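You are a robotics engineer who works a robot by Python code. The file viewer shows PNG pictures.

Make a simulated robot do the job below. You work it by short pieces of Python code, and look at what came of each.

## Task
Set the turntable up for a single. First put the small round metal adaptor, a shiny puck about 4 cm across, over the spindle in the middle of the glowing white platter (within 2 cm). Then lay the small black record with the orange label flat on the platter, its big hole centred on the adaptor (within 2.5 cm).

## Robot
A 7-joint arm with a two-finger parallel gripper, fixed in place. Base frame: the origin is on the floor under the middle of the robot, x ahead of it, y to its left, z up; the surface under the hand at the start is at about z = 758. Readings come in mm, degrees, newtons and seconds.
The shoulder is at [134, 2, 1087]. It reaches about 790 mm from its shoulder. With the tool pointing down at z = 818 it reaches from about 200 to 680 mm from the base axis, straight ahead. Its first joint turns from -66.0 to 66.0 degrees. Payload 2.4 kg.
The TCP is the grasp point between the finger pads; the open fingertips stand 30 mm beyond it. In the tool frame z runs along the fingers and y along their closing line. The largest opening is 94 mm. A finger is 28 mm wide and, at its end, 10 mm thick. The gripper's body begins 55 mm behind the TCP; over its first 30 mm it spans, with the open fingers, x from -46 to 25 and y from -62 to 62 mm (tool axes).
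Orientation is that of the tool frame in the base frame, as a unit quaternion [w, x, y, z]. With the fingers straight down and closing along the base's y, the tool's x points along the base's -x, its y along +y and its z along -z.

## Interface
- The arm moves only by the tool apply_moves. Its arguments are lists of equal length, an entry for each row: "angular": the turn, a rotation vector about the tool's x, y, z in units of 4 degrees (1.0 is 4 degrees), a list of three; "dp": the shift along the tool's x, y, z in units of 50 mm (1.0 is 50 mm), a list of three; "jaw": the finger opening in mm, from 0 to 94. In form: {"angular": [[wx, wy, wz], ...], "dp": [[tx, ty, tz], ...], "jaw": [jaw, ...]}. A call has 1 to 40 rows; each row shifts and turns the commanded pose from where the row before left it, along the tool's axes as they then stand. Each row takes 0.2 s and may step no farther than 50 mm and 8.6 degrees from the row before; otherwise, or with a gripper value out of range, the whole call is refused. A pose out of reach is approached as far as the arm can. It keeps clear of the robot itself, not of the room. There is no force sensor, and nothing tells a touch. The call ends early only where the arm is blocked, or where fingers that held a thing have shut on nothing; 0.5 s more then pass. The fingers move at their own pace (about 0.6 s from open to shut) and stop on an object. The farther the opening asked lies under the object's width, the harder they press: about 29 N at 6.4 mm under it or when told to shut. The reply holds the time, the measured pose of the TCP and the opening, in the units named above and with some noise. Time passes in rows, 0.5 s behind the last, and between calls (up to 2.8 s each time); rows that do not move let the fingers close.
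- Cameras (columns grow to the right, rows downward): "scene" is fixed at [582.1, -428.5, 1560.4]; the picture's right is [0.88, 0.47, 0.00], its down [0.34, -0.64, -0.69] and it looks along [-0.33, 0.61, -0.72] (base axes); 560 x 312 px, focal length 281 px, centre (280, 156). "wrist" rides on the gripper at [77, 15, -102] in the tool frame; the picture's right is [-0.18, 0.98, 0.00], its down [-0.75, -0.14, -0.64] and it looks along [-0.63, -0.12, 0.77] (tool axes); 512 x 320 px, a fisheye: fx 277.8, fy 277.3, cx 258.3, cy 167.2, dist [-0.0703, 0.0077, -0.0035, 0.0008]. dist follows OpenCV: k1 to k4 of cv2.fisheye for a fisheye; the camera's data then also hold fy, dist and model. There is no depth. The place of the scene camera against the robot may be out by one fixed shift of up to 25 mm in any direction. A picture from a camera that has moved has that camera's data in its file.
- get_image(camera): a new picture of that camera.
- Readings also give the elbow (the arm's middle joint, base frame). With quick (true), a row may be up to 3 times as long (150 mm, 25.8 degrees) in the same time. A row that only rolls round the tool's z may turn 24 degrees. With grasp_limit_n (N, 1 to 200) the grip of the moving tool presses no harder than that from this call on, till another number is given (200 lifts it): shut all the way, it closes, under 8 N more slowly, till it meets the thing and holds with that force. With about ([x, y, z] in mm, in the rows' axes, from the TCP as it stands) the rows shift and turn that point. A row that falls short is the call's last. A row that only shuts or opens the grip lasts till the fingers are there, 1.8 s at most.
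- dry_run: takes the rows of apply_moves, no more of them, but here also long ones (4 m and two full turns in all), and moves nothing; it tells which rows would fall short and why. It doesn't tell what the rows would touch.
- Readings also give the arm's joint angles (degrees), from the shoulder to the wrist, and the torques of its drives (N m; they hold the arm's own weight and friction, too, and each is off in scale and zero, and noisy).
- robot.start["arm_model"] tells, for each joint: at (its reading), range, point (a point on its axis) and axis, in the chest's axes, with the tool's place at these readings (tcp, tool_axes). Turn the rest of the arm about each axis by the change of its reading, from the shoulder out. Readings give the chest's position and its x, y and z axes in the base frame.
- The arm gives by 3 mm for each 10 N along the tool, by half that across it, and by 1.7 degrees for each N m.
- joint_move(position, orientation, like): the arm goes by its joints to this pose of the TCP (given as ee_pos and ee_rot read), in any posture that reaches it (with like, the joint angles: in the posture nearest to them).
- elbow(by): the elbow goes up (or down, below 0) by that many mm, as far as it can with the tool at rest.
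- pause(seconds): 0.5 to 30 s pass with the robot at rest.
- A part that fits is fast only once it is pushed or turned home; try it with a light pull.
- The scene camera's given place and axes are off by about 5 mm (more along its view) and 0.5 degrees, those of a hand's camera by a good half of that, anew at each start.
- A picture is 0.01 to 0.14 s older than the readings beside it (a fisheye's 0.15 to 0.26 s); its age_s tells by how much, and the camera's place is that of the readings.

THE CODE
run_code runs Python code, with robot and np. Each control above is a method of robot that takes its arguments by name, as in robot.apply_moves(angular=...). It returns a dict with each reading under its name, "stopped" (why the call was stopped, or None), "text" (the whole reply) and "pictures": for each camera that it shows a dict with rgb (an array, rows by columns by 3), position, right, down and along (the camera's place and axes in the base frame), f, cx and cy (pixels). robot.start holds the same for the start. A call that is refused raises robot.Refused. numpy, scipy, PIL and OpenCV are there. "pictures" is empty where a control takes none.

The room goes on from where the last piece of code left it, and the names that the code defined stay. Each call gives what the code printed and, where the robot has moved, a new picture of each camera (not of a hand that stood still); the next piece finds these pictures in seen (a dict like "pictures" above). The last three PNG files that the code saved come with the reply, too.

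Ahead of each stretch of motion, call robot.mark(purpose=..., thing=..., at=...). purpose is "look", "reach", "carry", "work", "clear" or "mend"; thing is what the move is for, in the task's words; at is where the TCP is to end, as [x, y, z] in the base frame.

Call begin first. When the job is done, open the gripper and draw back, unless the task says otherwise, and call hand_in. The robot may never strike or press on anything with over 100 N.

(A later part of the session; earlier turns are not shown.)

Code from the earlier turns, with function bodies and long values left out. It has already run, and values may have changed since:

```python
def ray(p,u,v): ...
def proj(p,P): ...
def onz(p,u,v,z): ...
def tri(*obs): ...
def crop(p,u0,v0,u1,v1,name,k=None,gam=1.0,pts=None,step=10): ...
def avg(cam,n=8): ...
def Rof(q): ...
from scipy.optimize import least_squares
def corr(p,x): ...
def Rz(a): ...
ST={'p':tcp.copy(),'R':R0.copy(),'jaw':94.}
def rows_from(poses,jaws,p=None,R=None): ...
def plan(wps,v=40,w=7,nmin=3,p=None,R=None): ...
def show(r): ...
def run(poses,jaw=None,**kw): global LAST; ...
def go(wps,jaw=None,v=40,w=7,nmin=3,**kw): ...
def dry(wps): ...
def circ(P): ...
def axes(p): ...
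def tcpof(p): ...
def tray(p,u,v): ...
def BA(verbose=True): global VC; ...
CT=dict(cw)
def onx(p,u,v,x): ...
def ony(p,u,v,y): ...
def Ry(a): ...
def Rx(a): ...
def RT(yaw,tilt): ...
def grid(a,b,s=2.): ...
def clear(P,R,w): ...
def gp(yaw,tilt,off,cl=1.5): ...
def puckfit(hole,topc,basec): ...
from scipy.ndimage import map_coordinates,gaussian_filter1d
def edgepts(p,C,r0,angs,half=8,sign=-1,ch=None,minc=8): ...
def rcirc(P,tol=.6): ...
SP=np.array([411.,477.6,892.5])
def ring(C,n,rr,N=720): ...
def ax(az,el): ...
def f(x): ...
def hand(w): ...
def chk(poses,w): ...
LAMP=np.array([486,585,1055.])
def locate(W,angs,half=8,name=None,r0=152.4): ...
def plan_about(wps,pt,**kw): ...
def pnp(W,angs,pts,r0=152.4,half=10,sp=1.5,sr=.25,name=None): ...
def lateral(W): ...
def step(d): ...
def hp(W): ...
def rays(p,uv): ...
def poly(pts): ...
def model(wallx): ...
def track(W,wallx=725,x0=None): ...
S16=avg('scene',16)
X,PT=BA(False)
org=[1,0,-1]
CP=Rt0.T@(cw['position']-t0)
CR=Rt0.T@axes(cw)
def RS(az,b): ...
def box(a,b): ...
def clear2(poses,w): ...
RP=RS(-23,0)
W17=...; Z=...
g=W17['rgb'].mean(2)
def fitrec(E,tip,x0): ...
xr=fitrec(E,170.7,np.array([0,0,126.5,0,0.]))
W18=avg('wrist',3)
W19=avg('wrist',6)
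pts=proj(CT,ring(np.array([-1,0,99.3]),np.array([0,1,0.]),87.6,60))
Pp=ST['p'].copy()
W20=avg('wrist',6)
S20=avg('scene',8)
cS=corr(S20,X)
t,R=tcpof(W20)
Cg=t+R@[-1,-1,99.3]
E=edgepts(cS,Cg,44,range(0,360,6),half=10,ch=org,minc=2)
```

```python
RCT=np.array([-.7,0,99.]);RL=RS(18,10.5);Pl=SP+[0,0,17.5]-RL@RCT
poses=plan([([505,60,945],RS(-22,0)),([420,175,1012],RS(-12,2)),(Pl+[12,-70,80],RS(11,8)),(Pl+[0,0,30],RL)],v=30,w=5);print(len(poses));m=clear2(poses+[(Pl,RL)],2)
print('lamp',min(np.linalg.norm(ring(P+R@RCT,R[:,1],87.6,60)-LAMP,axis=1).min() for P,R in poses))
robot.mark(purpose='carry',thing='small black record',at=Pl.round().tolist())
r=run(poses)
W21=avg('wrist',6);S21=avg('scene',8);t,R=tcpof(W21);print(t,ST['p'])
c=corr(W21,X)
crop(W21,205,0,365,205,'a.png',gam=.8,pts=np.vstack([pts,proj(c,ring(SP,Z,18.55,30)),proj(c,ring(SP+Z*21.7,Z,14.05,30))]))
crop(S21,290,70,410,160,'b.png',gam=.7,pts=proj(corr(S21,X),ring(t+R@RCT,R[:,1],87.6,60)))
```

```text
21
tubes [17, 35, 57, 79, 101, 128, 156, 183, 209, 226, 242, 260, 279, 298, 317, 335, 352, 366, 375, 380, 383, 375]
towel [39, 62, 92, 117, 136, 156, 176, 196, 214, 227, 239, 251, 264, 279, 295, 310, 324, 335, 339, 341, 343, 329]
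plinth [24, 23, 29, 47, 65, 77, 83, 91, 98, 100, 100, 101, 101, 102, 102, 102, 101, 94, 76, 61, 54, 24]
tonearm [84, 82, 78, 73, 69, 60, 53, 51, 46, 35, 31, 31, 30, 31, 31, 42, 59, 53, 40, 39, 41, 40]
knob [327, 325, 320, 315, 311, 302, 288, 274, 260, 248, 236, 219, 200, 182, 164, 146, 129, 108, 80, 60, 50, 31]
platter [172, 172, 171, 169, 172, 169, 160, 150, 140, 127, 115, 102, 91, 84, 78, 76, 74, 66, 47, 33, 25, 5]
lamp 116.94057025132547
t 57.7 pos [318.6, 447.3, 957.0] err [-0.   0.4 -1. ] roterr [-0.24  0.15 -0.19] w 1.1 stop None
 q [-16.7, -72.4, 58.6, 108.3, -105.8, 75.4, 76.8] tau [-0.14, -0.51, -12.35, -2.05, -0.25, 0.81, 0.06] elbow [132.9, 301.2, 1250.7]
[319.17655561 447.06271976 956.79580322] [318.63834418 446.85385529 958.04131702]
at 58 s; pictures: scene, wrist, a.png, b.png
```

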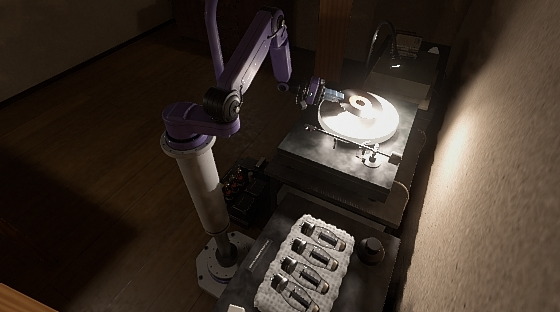

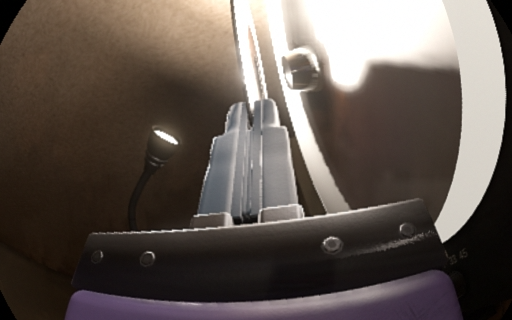

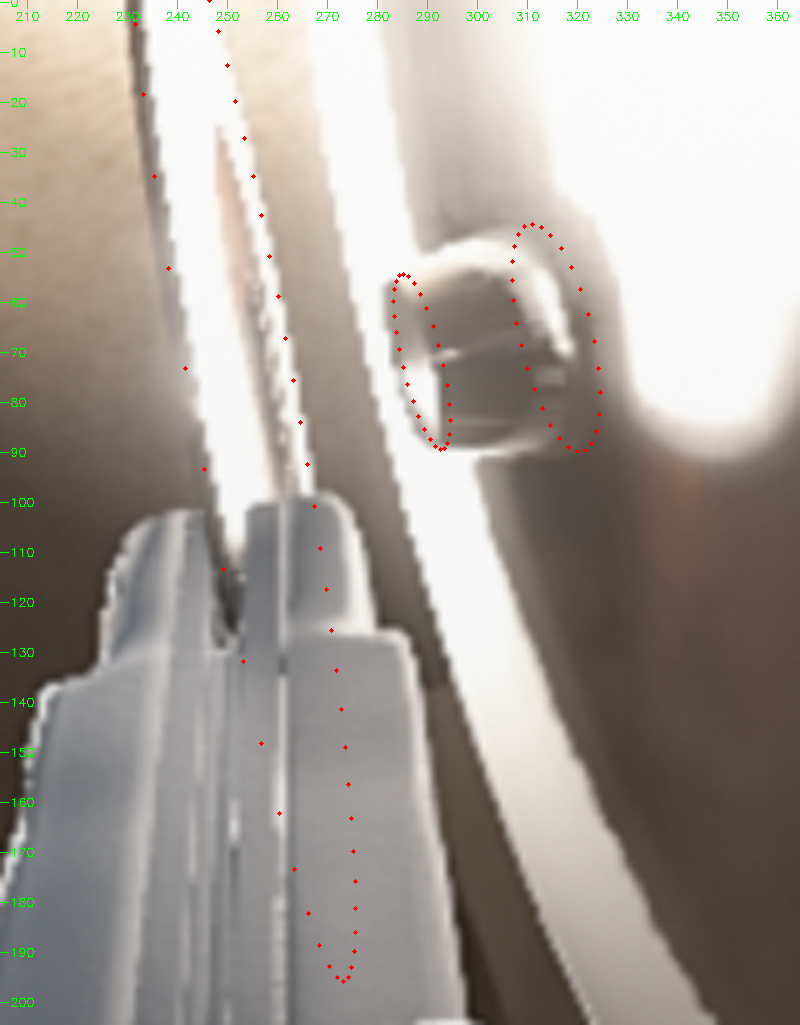

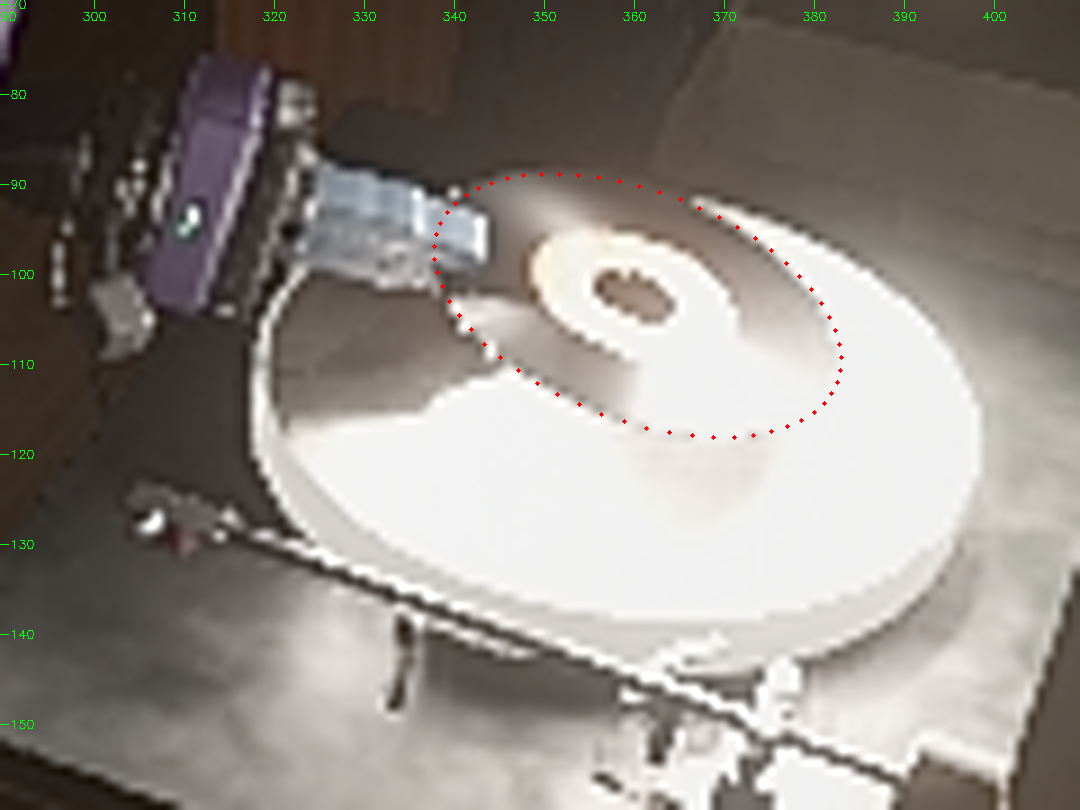

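```python
cS=corr(S21,X)
print('pred hole',proj(cS,t+R@RCT),t+R@RCT,'pred adaptor top',proj(cS,SP+Z*23))
g=S21['rgb'].mean(2)[98:107,354:367];m=np.clip((240-g)/50,0,1);vv,uu=np.mgrid[98:107,354:367];print('hole',(m*uu).sum()/m.sum(),(m*vv).sum()/m.sum())
crop(S16,348,98,370,120,'a.png',gam=2,step=2,pts=np.vstack([proj(cS,ring(SP+Z*21.7,Z,14.05,30)),proj(cS,SP+Z*23)]))
c0=corr(W21,X);E=edgepts(c0,SP,152.4,range(165,240,3),half=8,sign=1,minc=5)
def cam(x):
    c=corr(c0,np.r_[np.zeros(9),x[3:]]);c['position']=c['position']+x[:3];return c
def f(x):
    c=cam(x);res=list(x/np.array([1.5]*3+[.25]*3));res+=list((proj(c,SP+Z*21.7)[0]-[287.5,72.7])/.7)
    for e in list(E[::3])+[(265,0),(274,60),(289,125),(310,175)]:
        u=proj(c,ring(SP,Z,152.4,4000));i=np.linalg.norm(u-e,axis=1).argmin();tt=u[(i+1)%3999]-u[i-1];tt/=np.linalg.norm(tt);d=np.array(e)-u[i];res.append(tt[0]*d[1]-tt[1]*d[0])
    return res
o=least_squares(f,np.zeros(6)+1e-3,loss='soft_l1');c=cam(o.x);R21=axes(c)@CR.T;t21=c['position']-R21@CP
print(o.x.round(2),np.round(o.fun[6:],1),'centre-SP',t21+R21@RCT-SP,'tilt',np.degrees(np.arcsin(R21[2,2])),np.degrees(np.arcsin(R21[2,0])))
crop(W21,200,0,512,260,'b.png',gam=.8,step=20,pts=np.vstack([proj(c,ring(SP,Z,152.4,120)),proj(c,ring(SP,Z,18.55,20))]))
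```

```text
pred hole [[360.34801713 102.70792126]] [411.67176721 477.24193437 938.48348941] pred adaptor top [[359.03610993 107.60134491]]
hole 360.02172488432586 102.12995214170822
[-2.54 -2.21  0.16  0.06  0.28  0.04] [-1.2 -0.4 -7.5 -0.   0.2  0.2  0.   1.2  2.9 -0.5] centre-SP [-1.95157075 -2.63325119 45.09853849] tilt -10.905837029645031 0.6428117535940245
at 58 s; pictures: a.png, b.png
```

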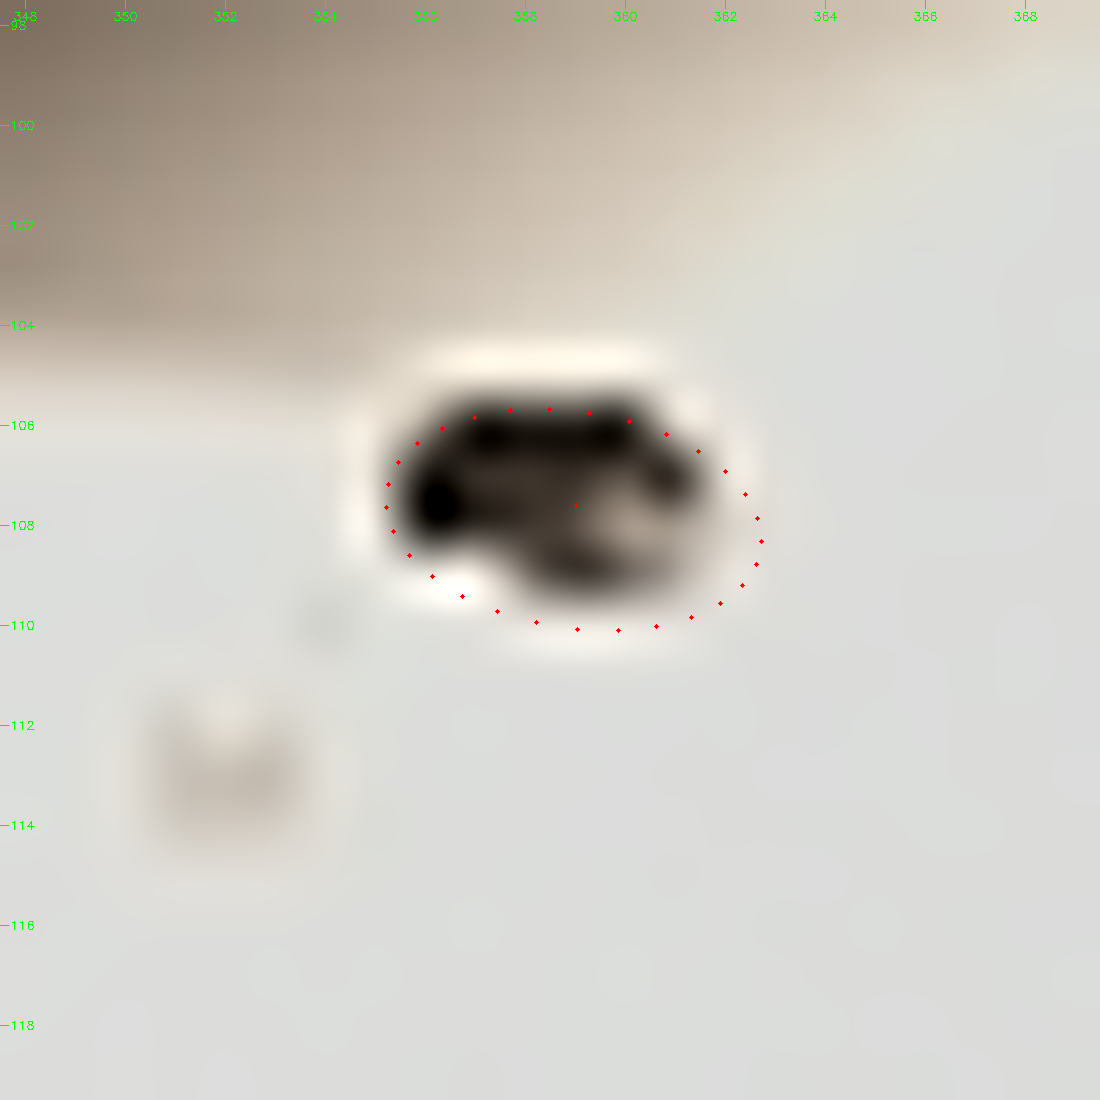

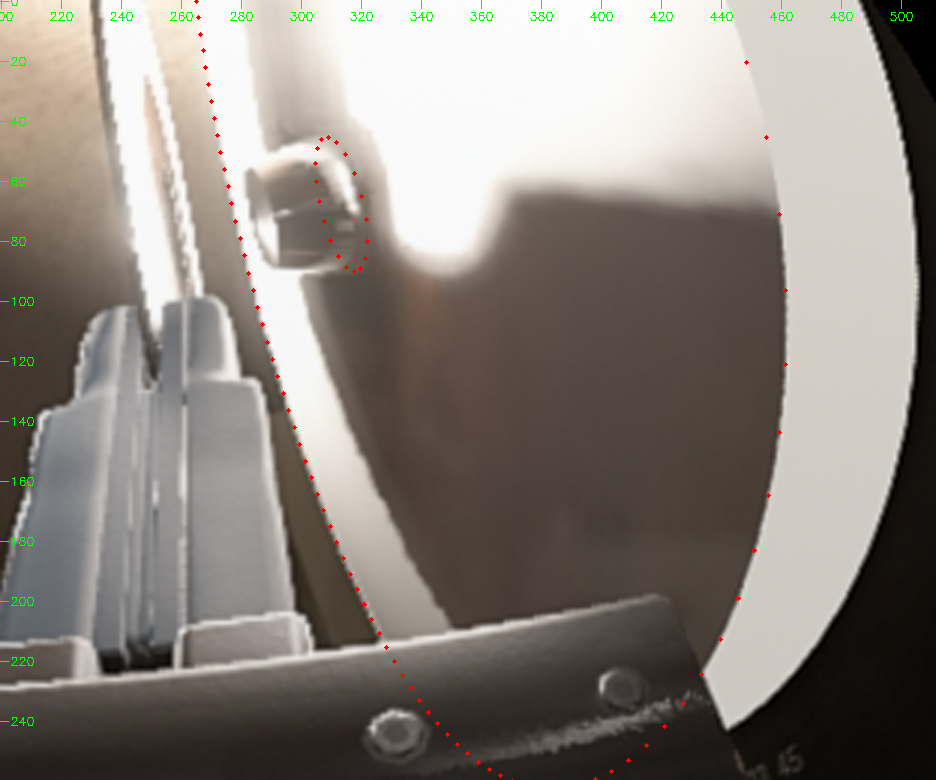

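```python
ST['p']=np.array([318.9,447.2,956.9]);p=ST['p'].copy()
r=go([(p+[.9,1,-14],RL),(p+[.9,1,-27.3],RL)],v=9)
W22=avg('wrist',6);S22=avg('scene',8);t,R=tcpof(W22);print(t,ST['p'])
crop(W22,205,0,365,205,'a.png',gam=.8,pts=pts)
crop(S22,290,70,410,160,'b.png',gam=1.2)
```

```text
t 59.1 pos [320.2, 449.5, 931.1] err [0.4 1.3 1.5] roterr [-0.24  0.15 -0.19] w 1.1 stop None
 q [-17.1, -71.8, 63.6, 105.4, -106.5, 76.0, 79.1] tau [0.21, 0.02, -12.16, -2.47, -0.33, 0.85, 0.07] elbow [136.2, 308.3, 1227.3]
[320.41490773 449.08319084 930.43033423] [319.8 448.2 929.6]
at 59 s; pictures: scene, wrist, a.png, b.png
```

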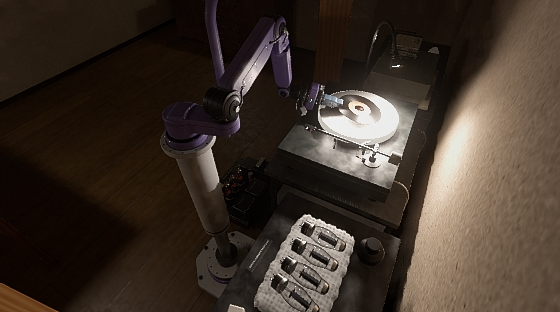

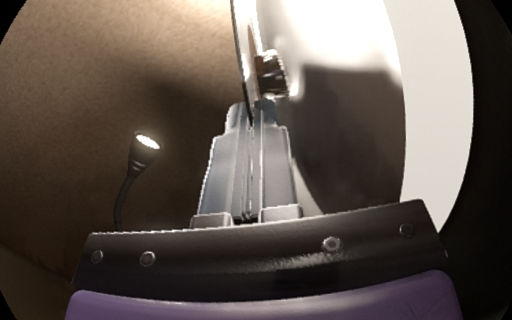

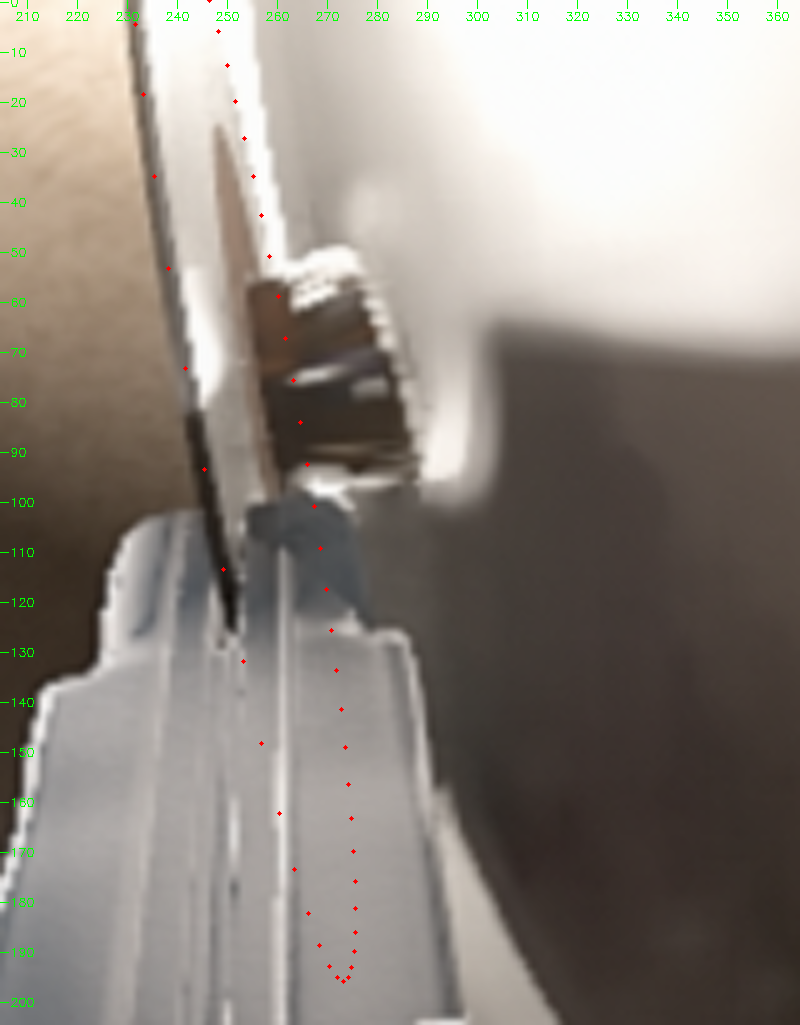

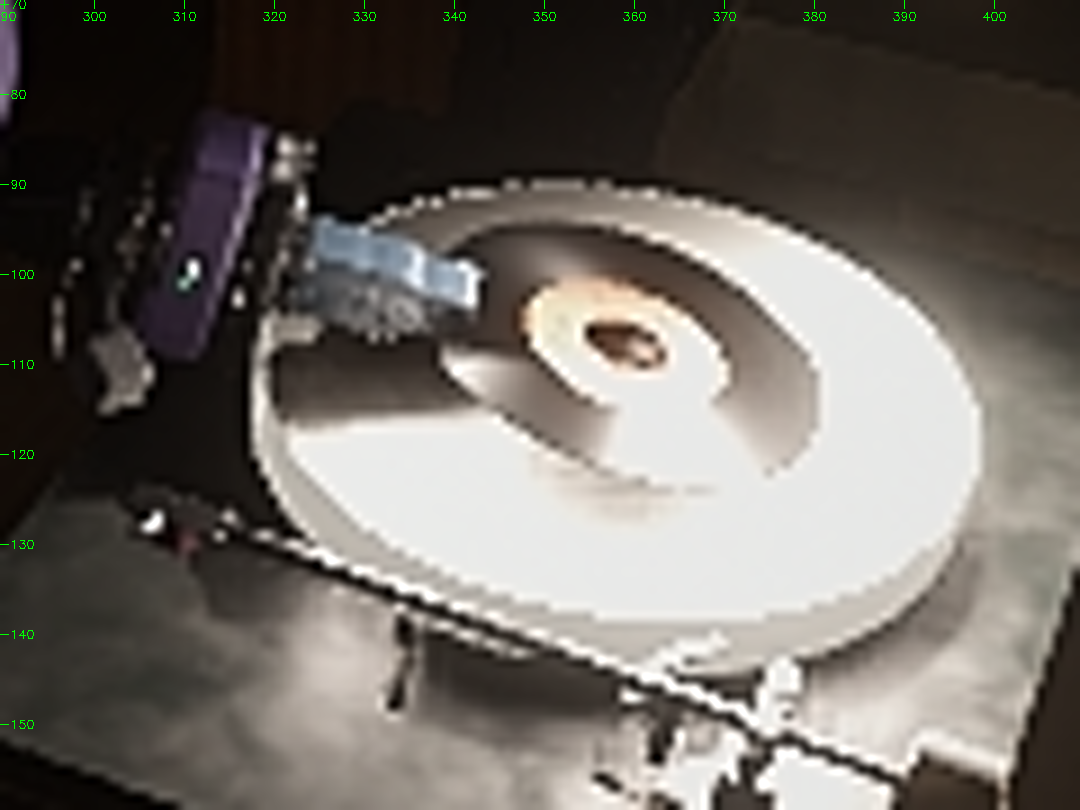

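```python
p=ST['p'].copy()
robot.mark(purpose='clear',thing='small black record',at=[255,428,1030])
r=run([(p+[0,0,-1],RL),(p+[0,0,-1.5],RL),(p+[0,0,-1.5],RL),(p+[0,0,-1.5],RL),(p+[0,0,-1.5],RL)],jaw=[12,18,24,31,31])
W23=avg('wrist',4);S23=avg('scene',6)
crop(W23,205,0,365,205,'a.png',gam=.8)
crop(S23,290,70,410,160,'b.png',gam=1.2)
```

```text
t 60.4 pos [318.7, 448.1, 927.4] err [-1.1 -0.1 -0.7] roterr [-0.24  0.15 -0.19] w 31.0 stop None
 q [-17.2, -71.9, 63.9, 105.4, -106.4, 76.1, 79.3] tau [0.06, -0.05, -11.94, -2.14, -0.26, 0.81, 0.05] elbow [130.9, 314.3, 1223.4]
at 60 s; pictures: scene, wrist, a.png, b.png
```

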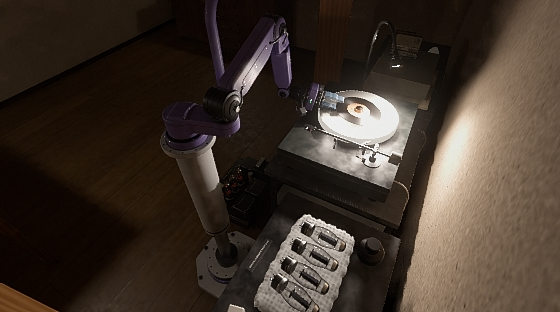

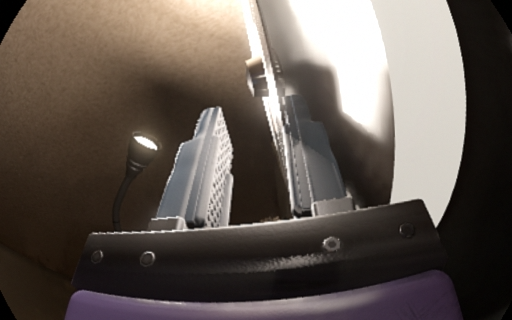

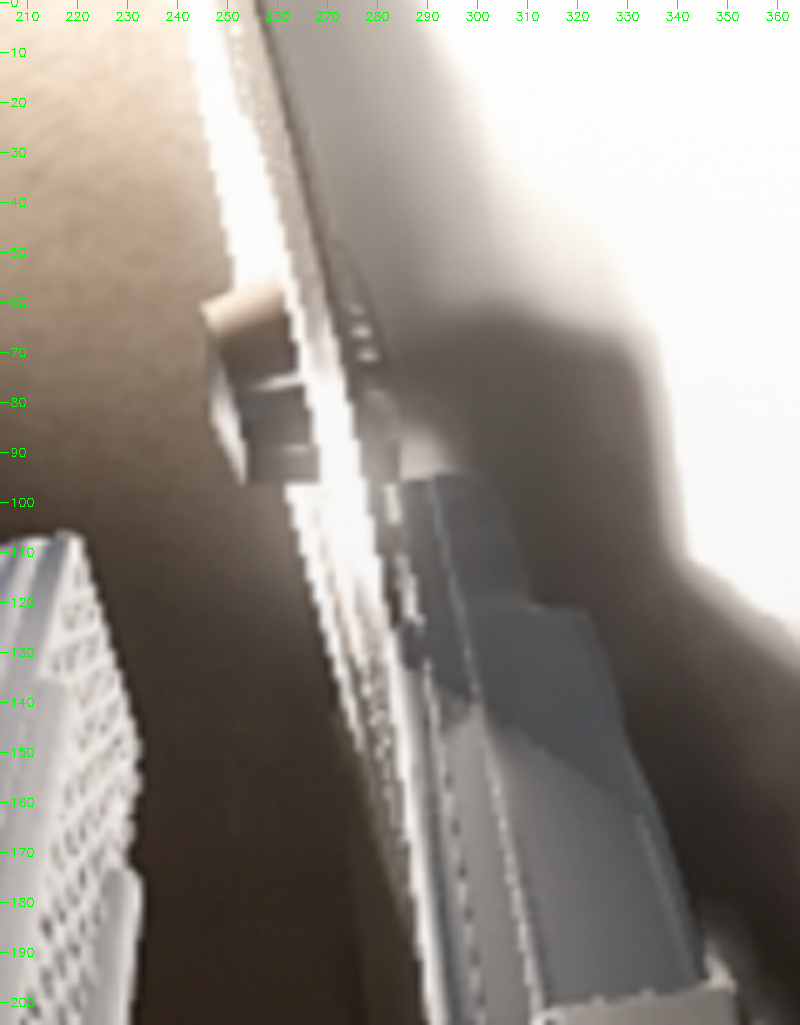

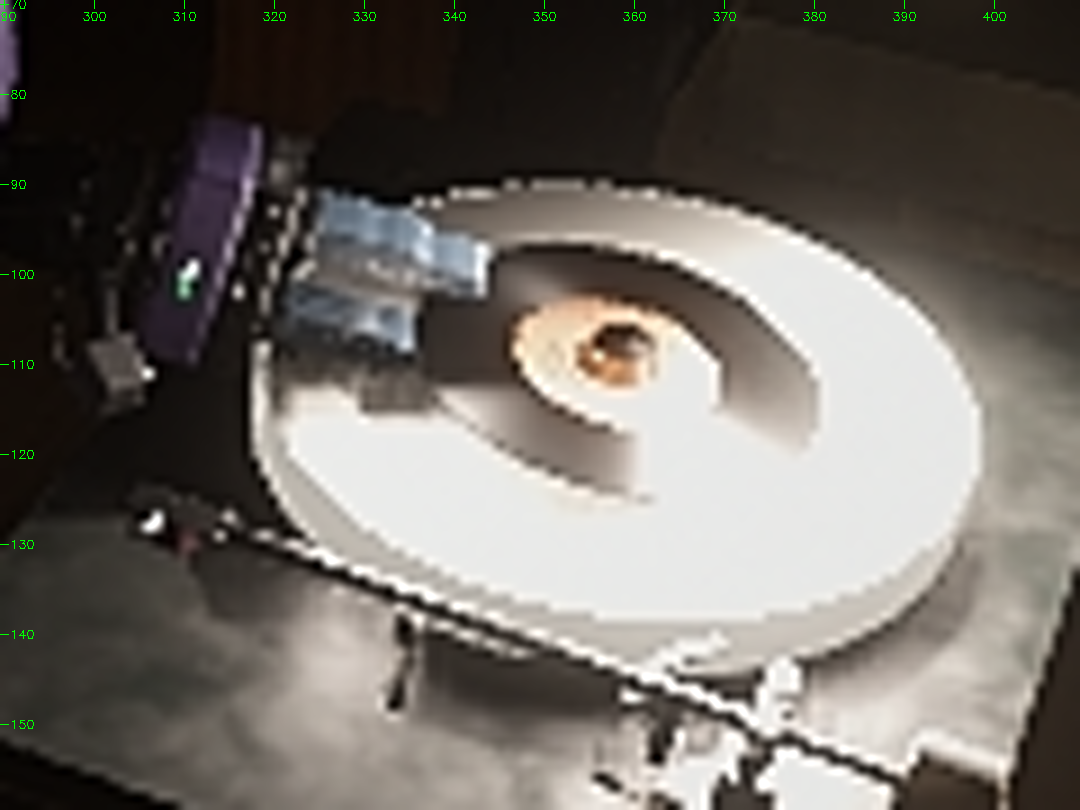

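```python
p=ST['p'].copy()
r=go([(p-ax(18,0)*36,RL)],v=8)
W24=avg('wrist',6);S24=avg('scene',8);t,R=tcpof(W24)
c=corr(W24,X)
crop(W24,225,0,365,225,'a.png',gam=.9,k=5)
crop(W24,235,40,300,105,'c.png',gam=.9,step=5)
crop(S24,290,70,410,160,'b.png',gam=1.2,pts=proj(corr(S24,X),ring(SP+Z*2,Z,87.6,40)))
```

```text
t 62.1 pos [285.7, 437.5, 927.2] err [ 0.1  0.4 -0.9] roterr [-0.24  0.15 -0.19] w 31.0 stop None
 q [-19.1, -75.6, 63.4, 108.7, -101.5, 77.6, 81.8] tau [-0.08, -0.11, -11.09, -1.81, -0.12, 0.83, 0.06] elbow [105.8, 314.2, 1226.1]
at 62 s; pictures: scene, wrist, a.png, c.png, b.png
```

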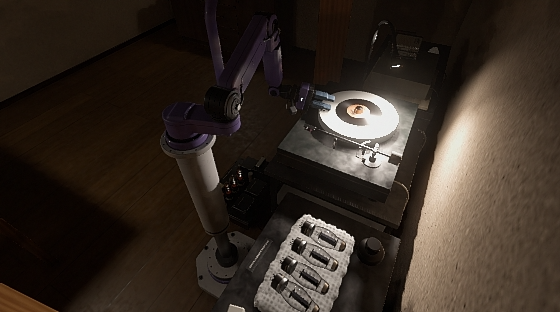

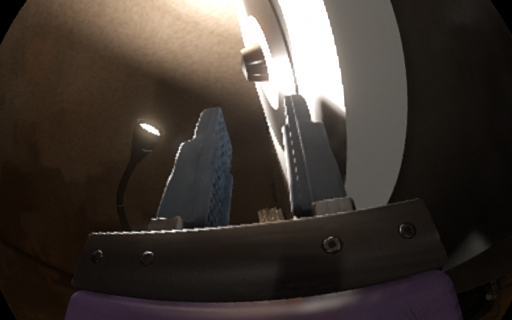

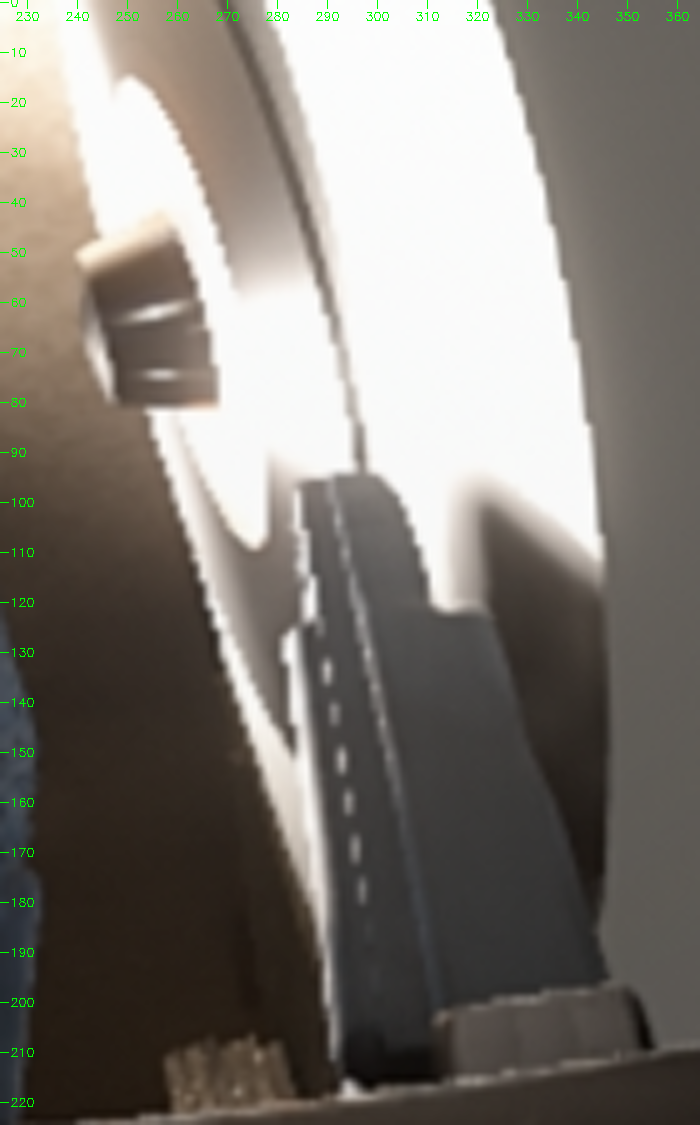

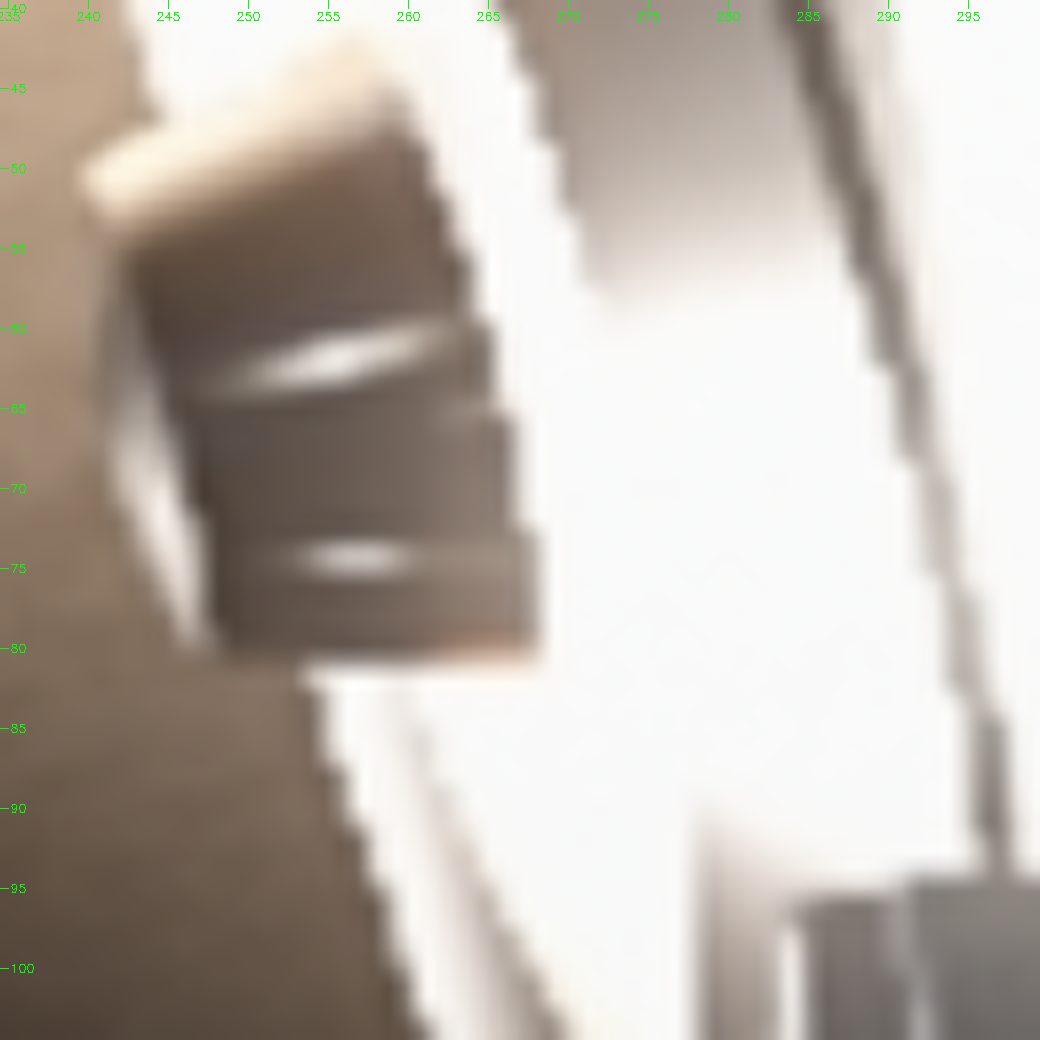

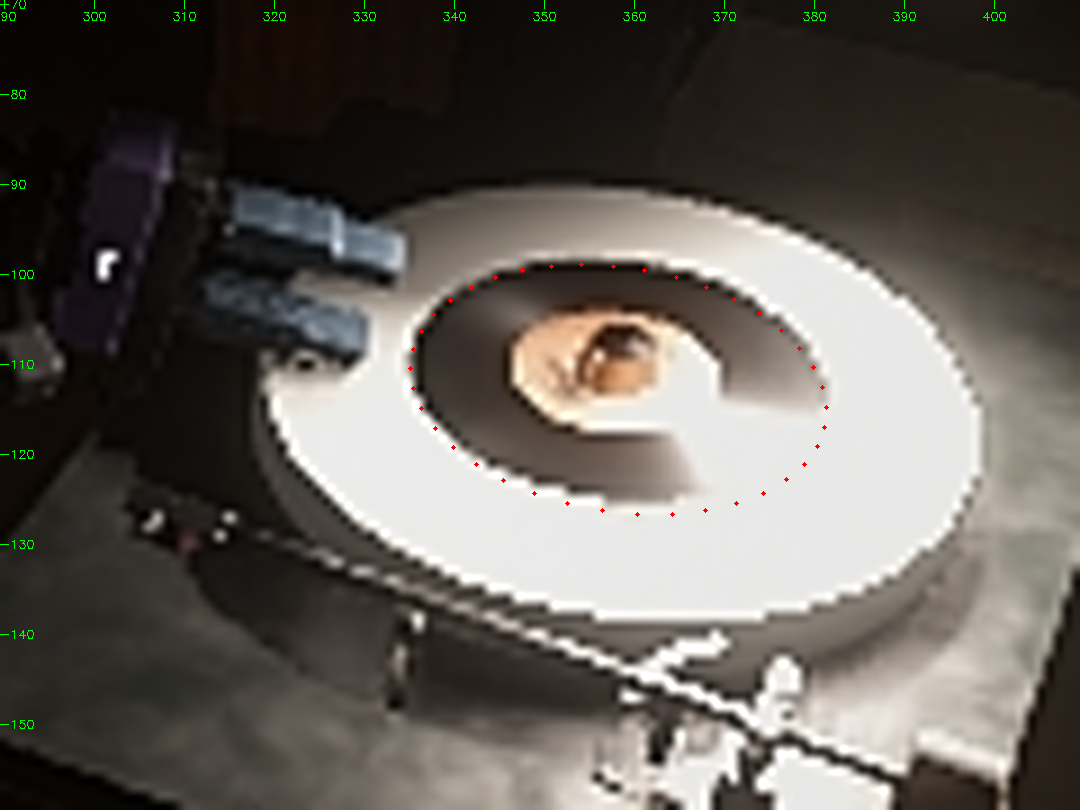

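```python
S25=avg('scene',8);W25=avg('wrist',6)
crop(S23,0,0,560,312,'a.png',gam=.5,k=3,step=40)
crop(S25,0,0,560,312,'b.png',gam=.5,k=3,step=40)
crop(W25,0,0,512,320,'c.png',gam=.45,k=3,step=40,pts=proj(corr(W25,X),[PT['knob']]))
```

```text
at 62 s; pictures: a.png, b.png, c.png
```

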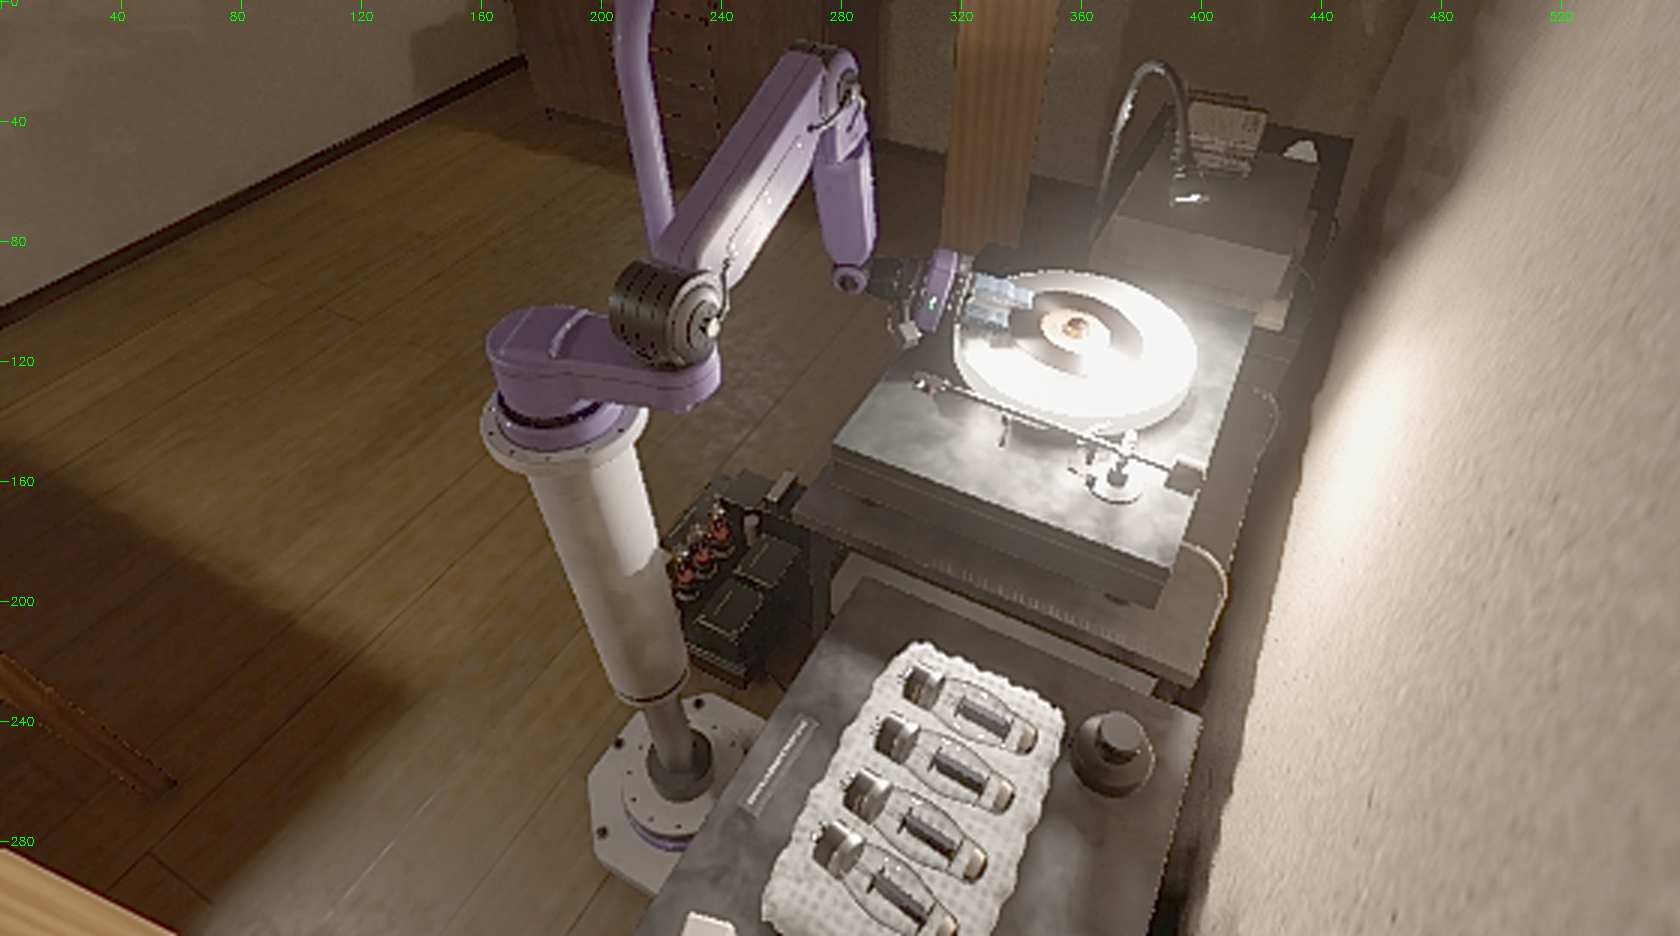

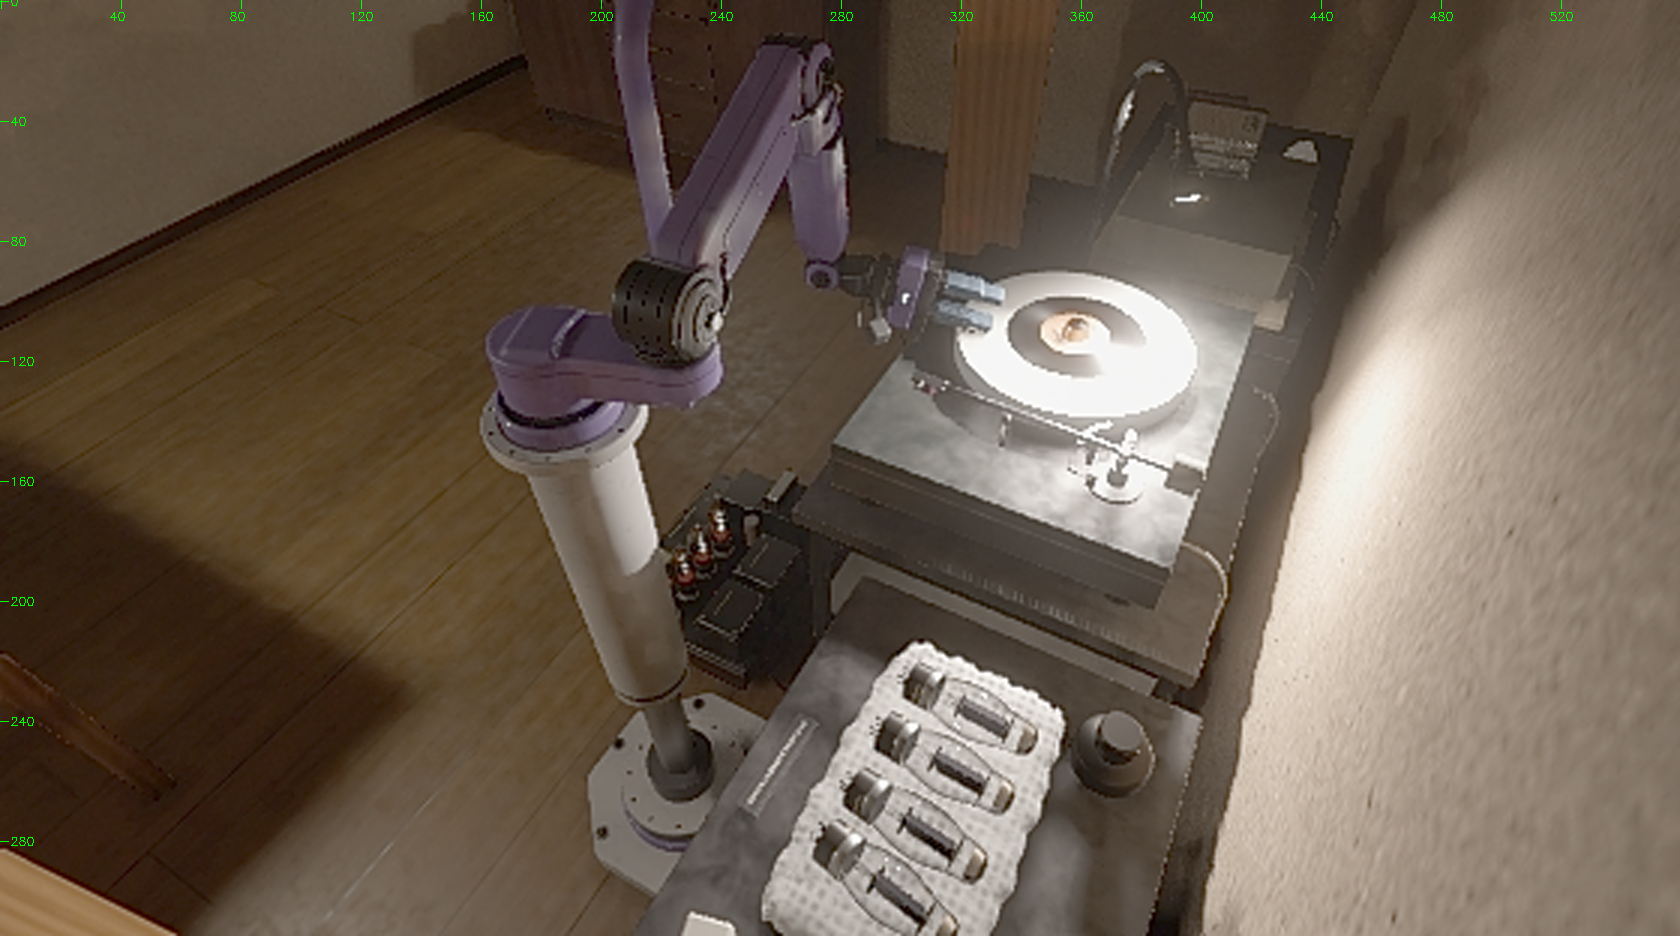

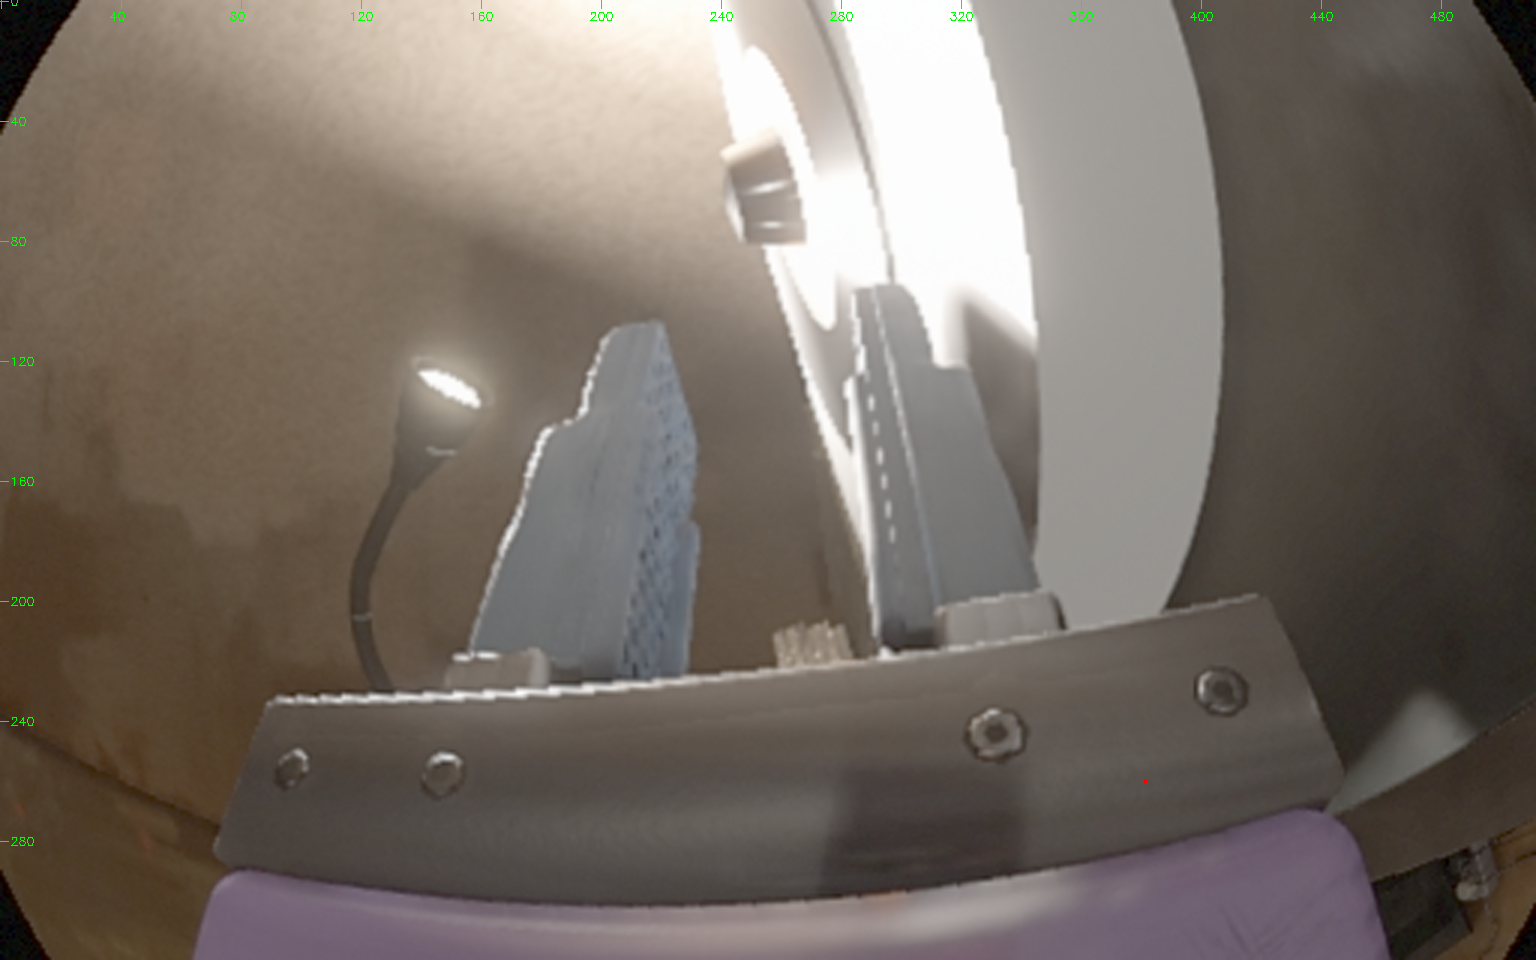

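```python
c0=corr(W25,X);g=W25['rgb'].mean(2)
def rowedge(v,u0,sign,h=4):
    uu=np.arange(u0-h,u0+h,.05);val=map_coordinates(g,[np.full_like(uu,v),uu],order=3);d=sign*np.gradient(val);return (uu[d.argmax()],v)
near=[rowedge(v,np.interp(v,[0,40,80,110,150,180],[323,335,342,345,346.5,344.5]),-1 if v<110 else 1) for v in list(range(4,105,8))+list(range(140,182,6))]
far=[rowedge(v,np.interp(v,[20,44,84,120,150,180],[239,243.5,254,265,276,287]),1) for v in[26,34,42]+list(range(86,180,8))]
def dist(u,e):
    i=np.linalg.norm(u-e,axis=1).argmin();tt=u[(i+1)%(len(u)-1)]-u[i-1];tt/=np.linalg.norm(tt);d=np.array(e)-u[i];return tt[0]*d[1]-tt[1]*d[0]
def f(x):
    c=cam(x);res=list(x/np.array([2]*3+[.3]*3));res+=list((proj(c,SP+Z*21.9)[0]-[243.2,65.3])/.7)
    u=proj(c,ring(SP,Z,152.4,4000));return res+[dist(u,e)/.7 for e in near+far]
o=least_squares(f,np.zeros(6)+1e-3,loss='soft_l1');c=cam(o.x);print(o.x.round(2),np.round(o.fun[6:],1))
dark=[]
for v in range(2,92,6):
    u0=np.interp(v,[0,40,60,90],[269,284.5,290.3,296.5]);uu=np.arange(u0-3,u0+3,.05);dark.append((uu[map_coordinates(g,[np.full_like(uu,v),uu],order=3).argmin()],v))
def oncyl(c,e,rr):
    o_,d=ray(c,*e);a=d[:2]@d[:2];b=2*d[:2]@(o_-SP)[:2];cc=((o_-SP)[:2]**2).sum()-rr*rr;P=o_+d*(-b-np.sqrt(b*b-4*a*cc))/2/a-SP;return round(np.degrees(np.arctan2(P[1],P[0]))%360),round(float(P[2]),1)
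print('rim mid height',[oncyl(c,e,87.6) for e in dark]);print('hole edge',[oncyl(c,e,18.7) for e in[(262,51),(265.5,62),(267.5,73)]])
P_=np.vstack([proj(c,ring(SP,Z,152.4,150)),proj(c,ring(SP+Z*1,Z,87.6,90)),proj(c,ring(SP+Z*2,Z,44,50)),proj(c,ring(SP+Z*2,Z,18.6,24)),proj(c,ring(SP+Z*21.9,Z,14.05,20))])
crop(W25,228,0,350,160,'a.png',gam=1.3,pts=P_)
```

```text
[-2.96 -0.99  0.5   0.03  0.43  0.4 ] [-1.  -2.1 -0.2  0.5  0.4  0.8  0.9 -0.3  0.   0.6  0.4 -0.1 -0.4  0.6 -0.4 -0.1 -0.2 -1.  -0.8 -0.8 -0.5 -0.   1.8  2.7  2.3  1.6  0.8  0.  -0.7 -0.8 -1.2
 -0.2 -0.2 -0.5 -0.5 -0.6  0. ]
rim mid height [(239, 2.7), (236, 2.5), (233, 2.4), (230, 2.3), (227, 2.2), (225, 2.0), (222, 1.7), (219, 1.8), (217, 1.6), (215, 1.6), (212, 1.3), (210, 1.2), (207, 1.0), (205, 0.9), (202, 0.5)]
hole edge [(237, 5.3), (207, 4.8), (174, 4.6)]
at 62 s; pictures: a.png
```

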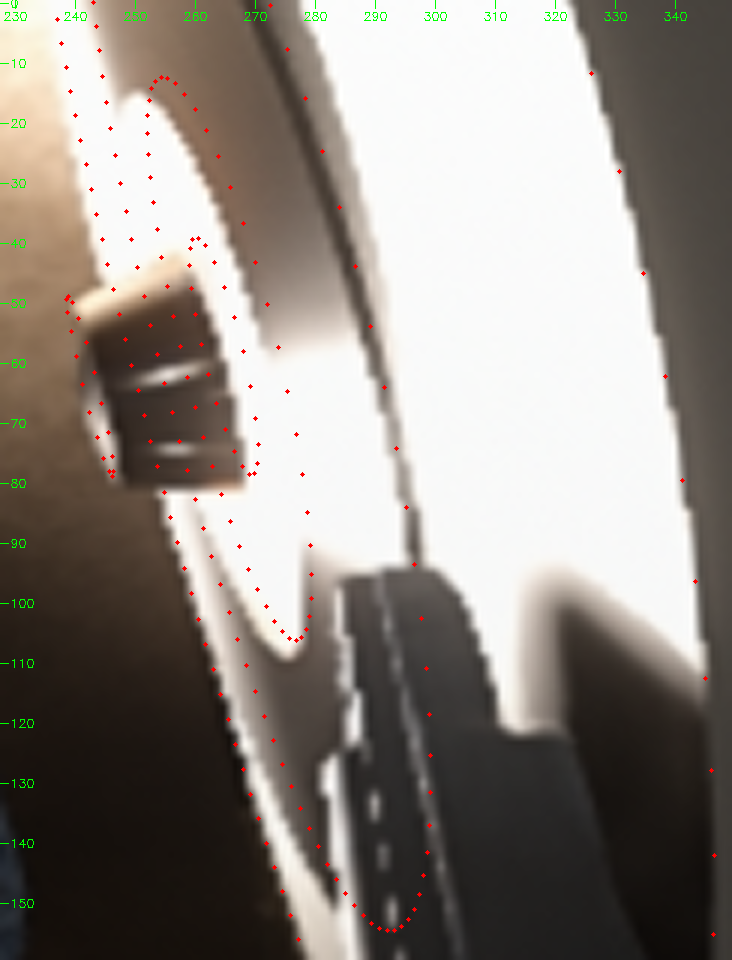

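```python
TIP=np.array([0,0,30.]);RV=RT(82,0);ST['p']=np.array([285.7,437.4,927.4])
poses=plan_about([([316,447,950],RS(17,20)),([370,464,955],RS(5,58)),(SP+[0,0,38],RV)],TIP,v=20,w=7.5);chk(poses,52);m=clear2(poses,52)
dry([poses[i] for i in(3,6,9,-1)]+[(SP+[0,0,30],RV)])
robot.mark(purpose='work',thing='small black record',at=[411,478,924])
r=run(poses,jaw=[31]*3+[52]*(len(poses)-3))
W26=avg('wrist',8);t,R=tcpof(W26);print(t,ST['p'])
c=corr(W26,X);u,v=proj(c,PT['knob'])[0].astype(int);print(u,v)
crop(W26,0,0,512,320,'a.png',gam=.7,k=3,step=20)
crop(W26,180,15,340,175,'b.png',gam=1.3)
crop(W26,max(u-25,0),max(v-25,0),min(u+25,512),v+25,'c.png',gam=.45)
```

```text
[[ 895.  910.  918.  921.  925.  928.  932.  935.  938.  938.  937.  934.  932.  930.]
 [ 888.  910.  928.  941.  955.  968.  981.  993. 1002. 1009. 1013. 1015. 1016. 1016.]
 [ 281.  271.  256.  236.  213.  187.  162.  138.  118.  100.   86.   76.   72.   71.]]
tubes [386, 394, 403, 411, 419, 427, 434, 442, 447, 450, 450, 447, 444, 443]
towel [340, 352, 365, 376, 387, 397, 408, 419, 427, 432, 436, 439, 438, 437]
plinth [31, 47, 54, 58, 61, 65, 68, 72, 74, 75, 73, 70, 68, 67]
tonearm [56, 61, 70, 78, 88, 100, 114, 129, 139, 139, 137, 135, 134, 133]
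knob [42, 56, 64, 71, 79, 89, 100, 112, 121, 128, 134, 139, 142, 144]
platter [2, 17, 25, 28, 32, 35, 39, 43, 45, 46, 46, 47, 48, 49]
every row is in reach
t 65.4 pos [410.0, 479.5, 958.6] err [-1.   1.9 -1.9] roterr [-0.09 -0.08  0.13] w 52.3 stop None
 q [-30.6, -23.7, 56.0, 62.0, -0.2, 62.0, -27.8] tau [0.54, 0.08, -14.58, -4.89, 0.1, 0.08, 0.02] elbow [262.9, 277.3, 1262.4]
[411.46232936 477.57465176 960.13636231] [411.  477.6 960.5]
466 53
at 65 s; pictures: scene, wrist, a.png, b.png, c.png
```

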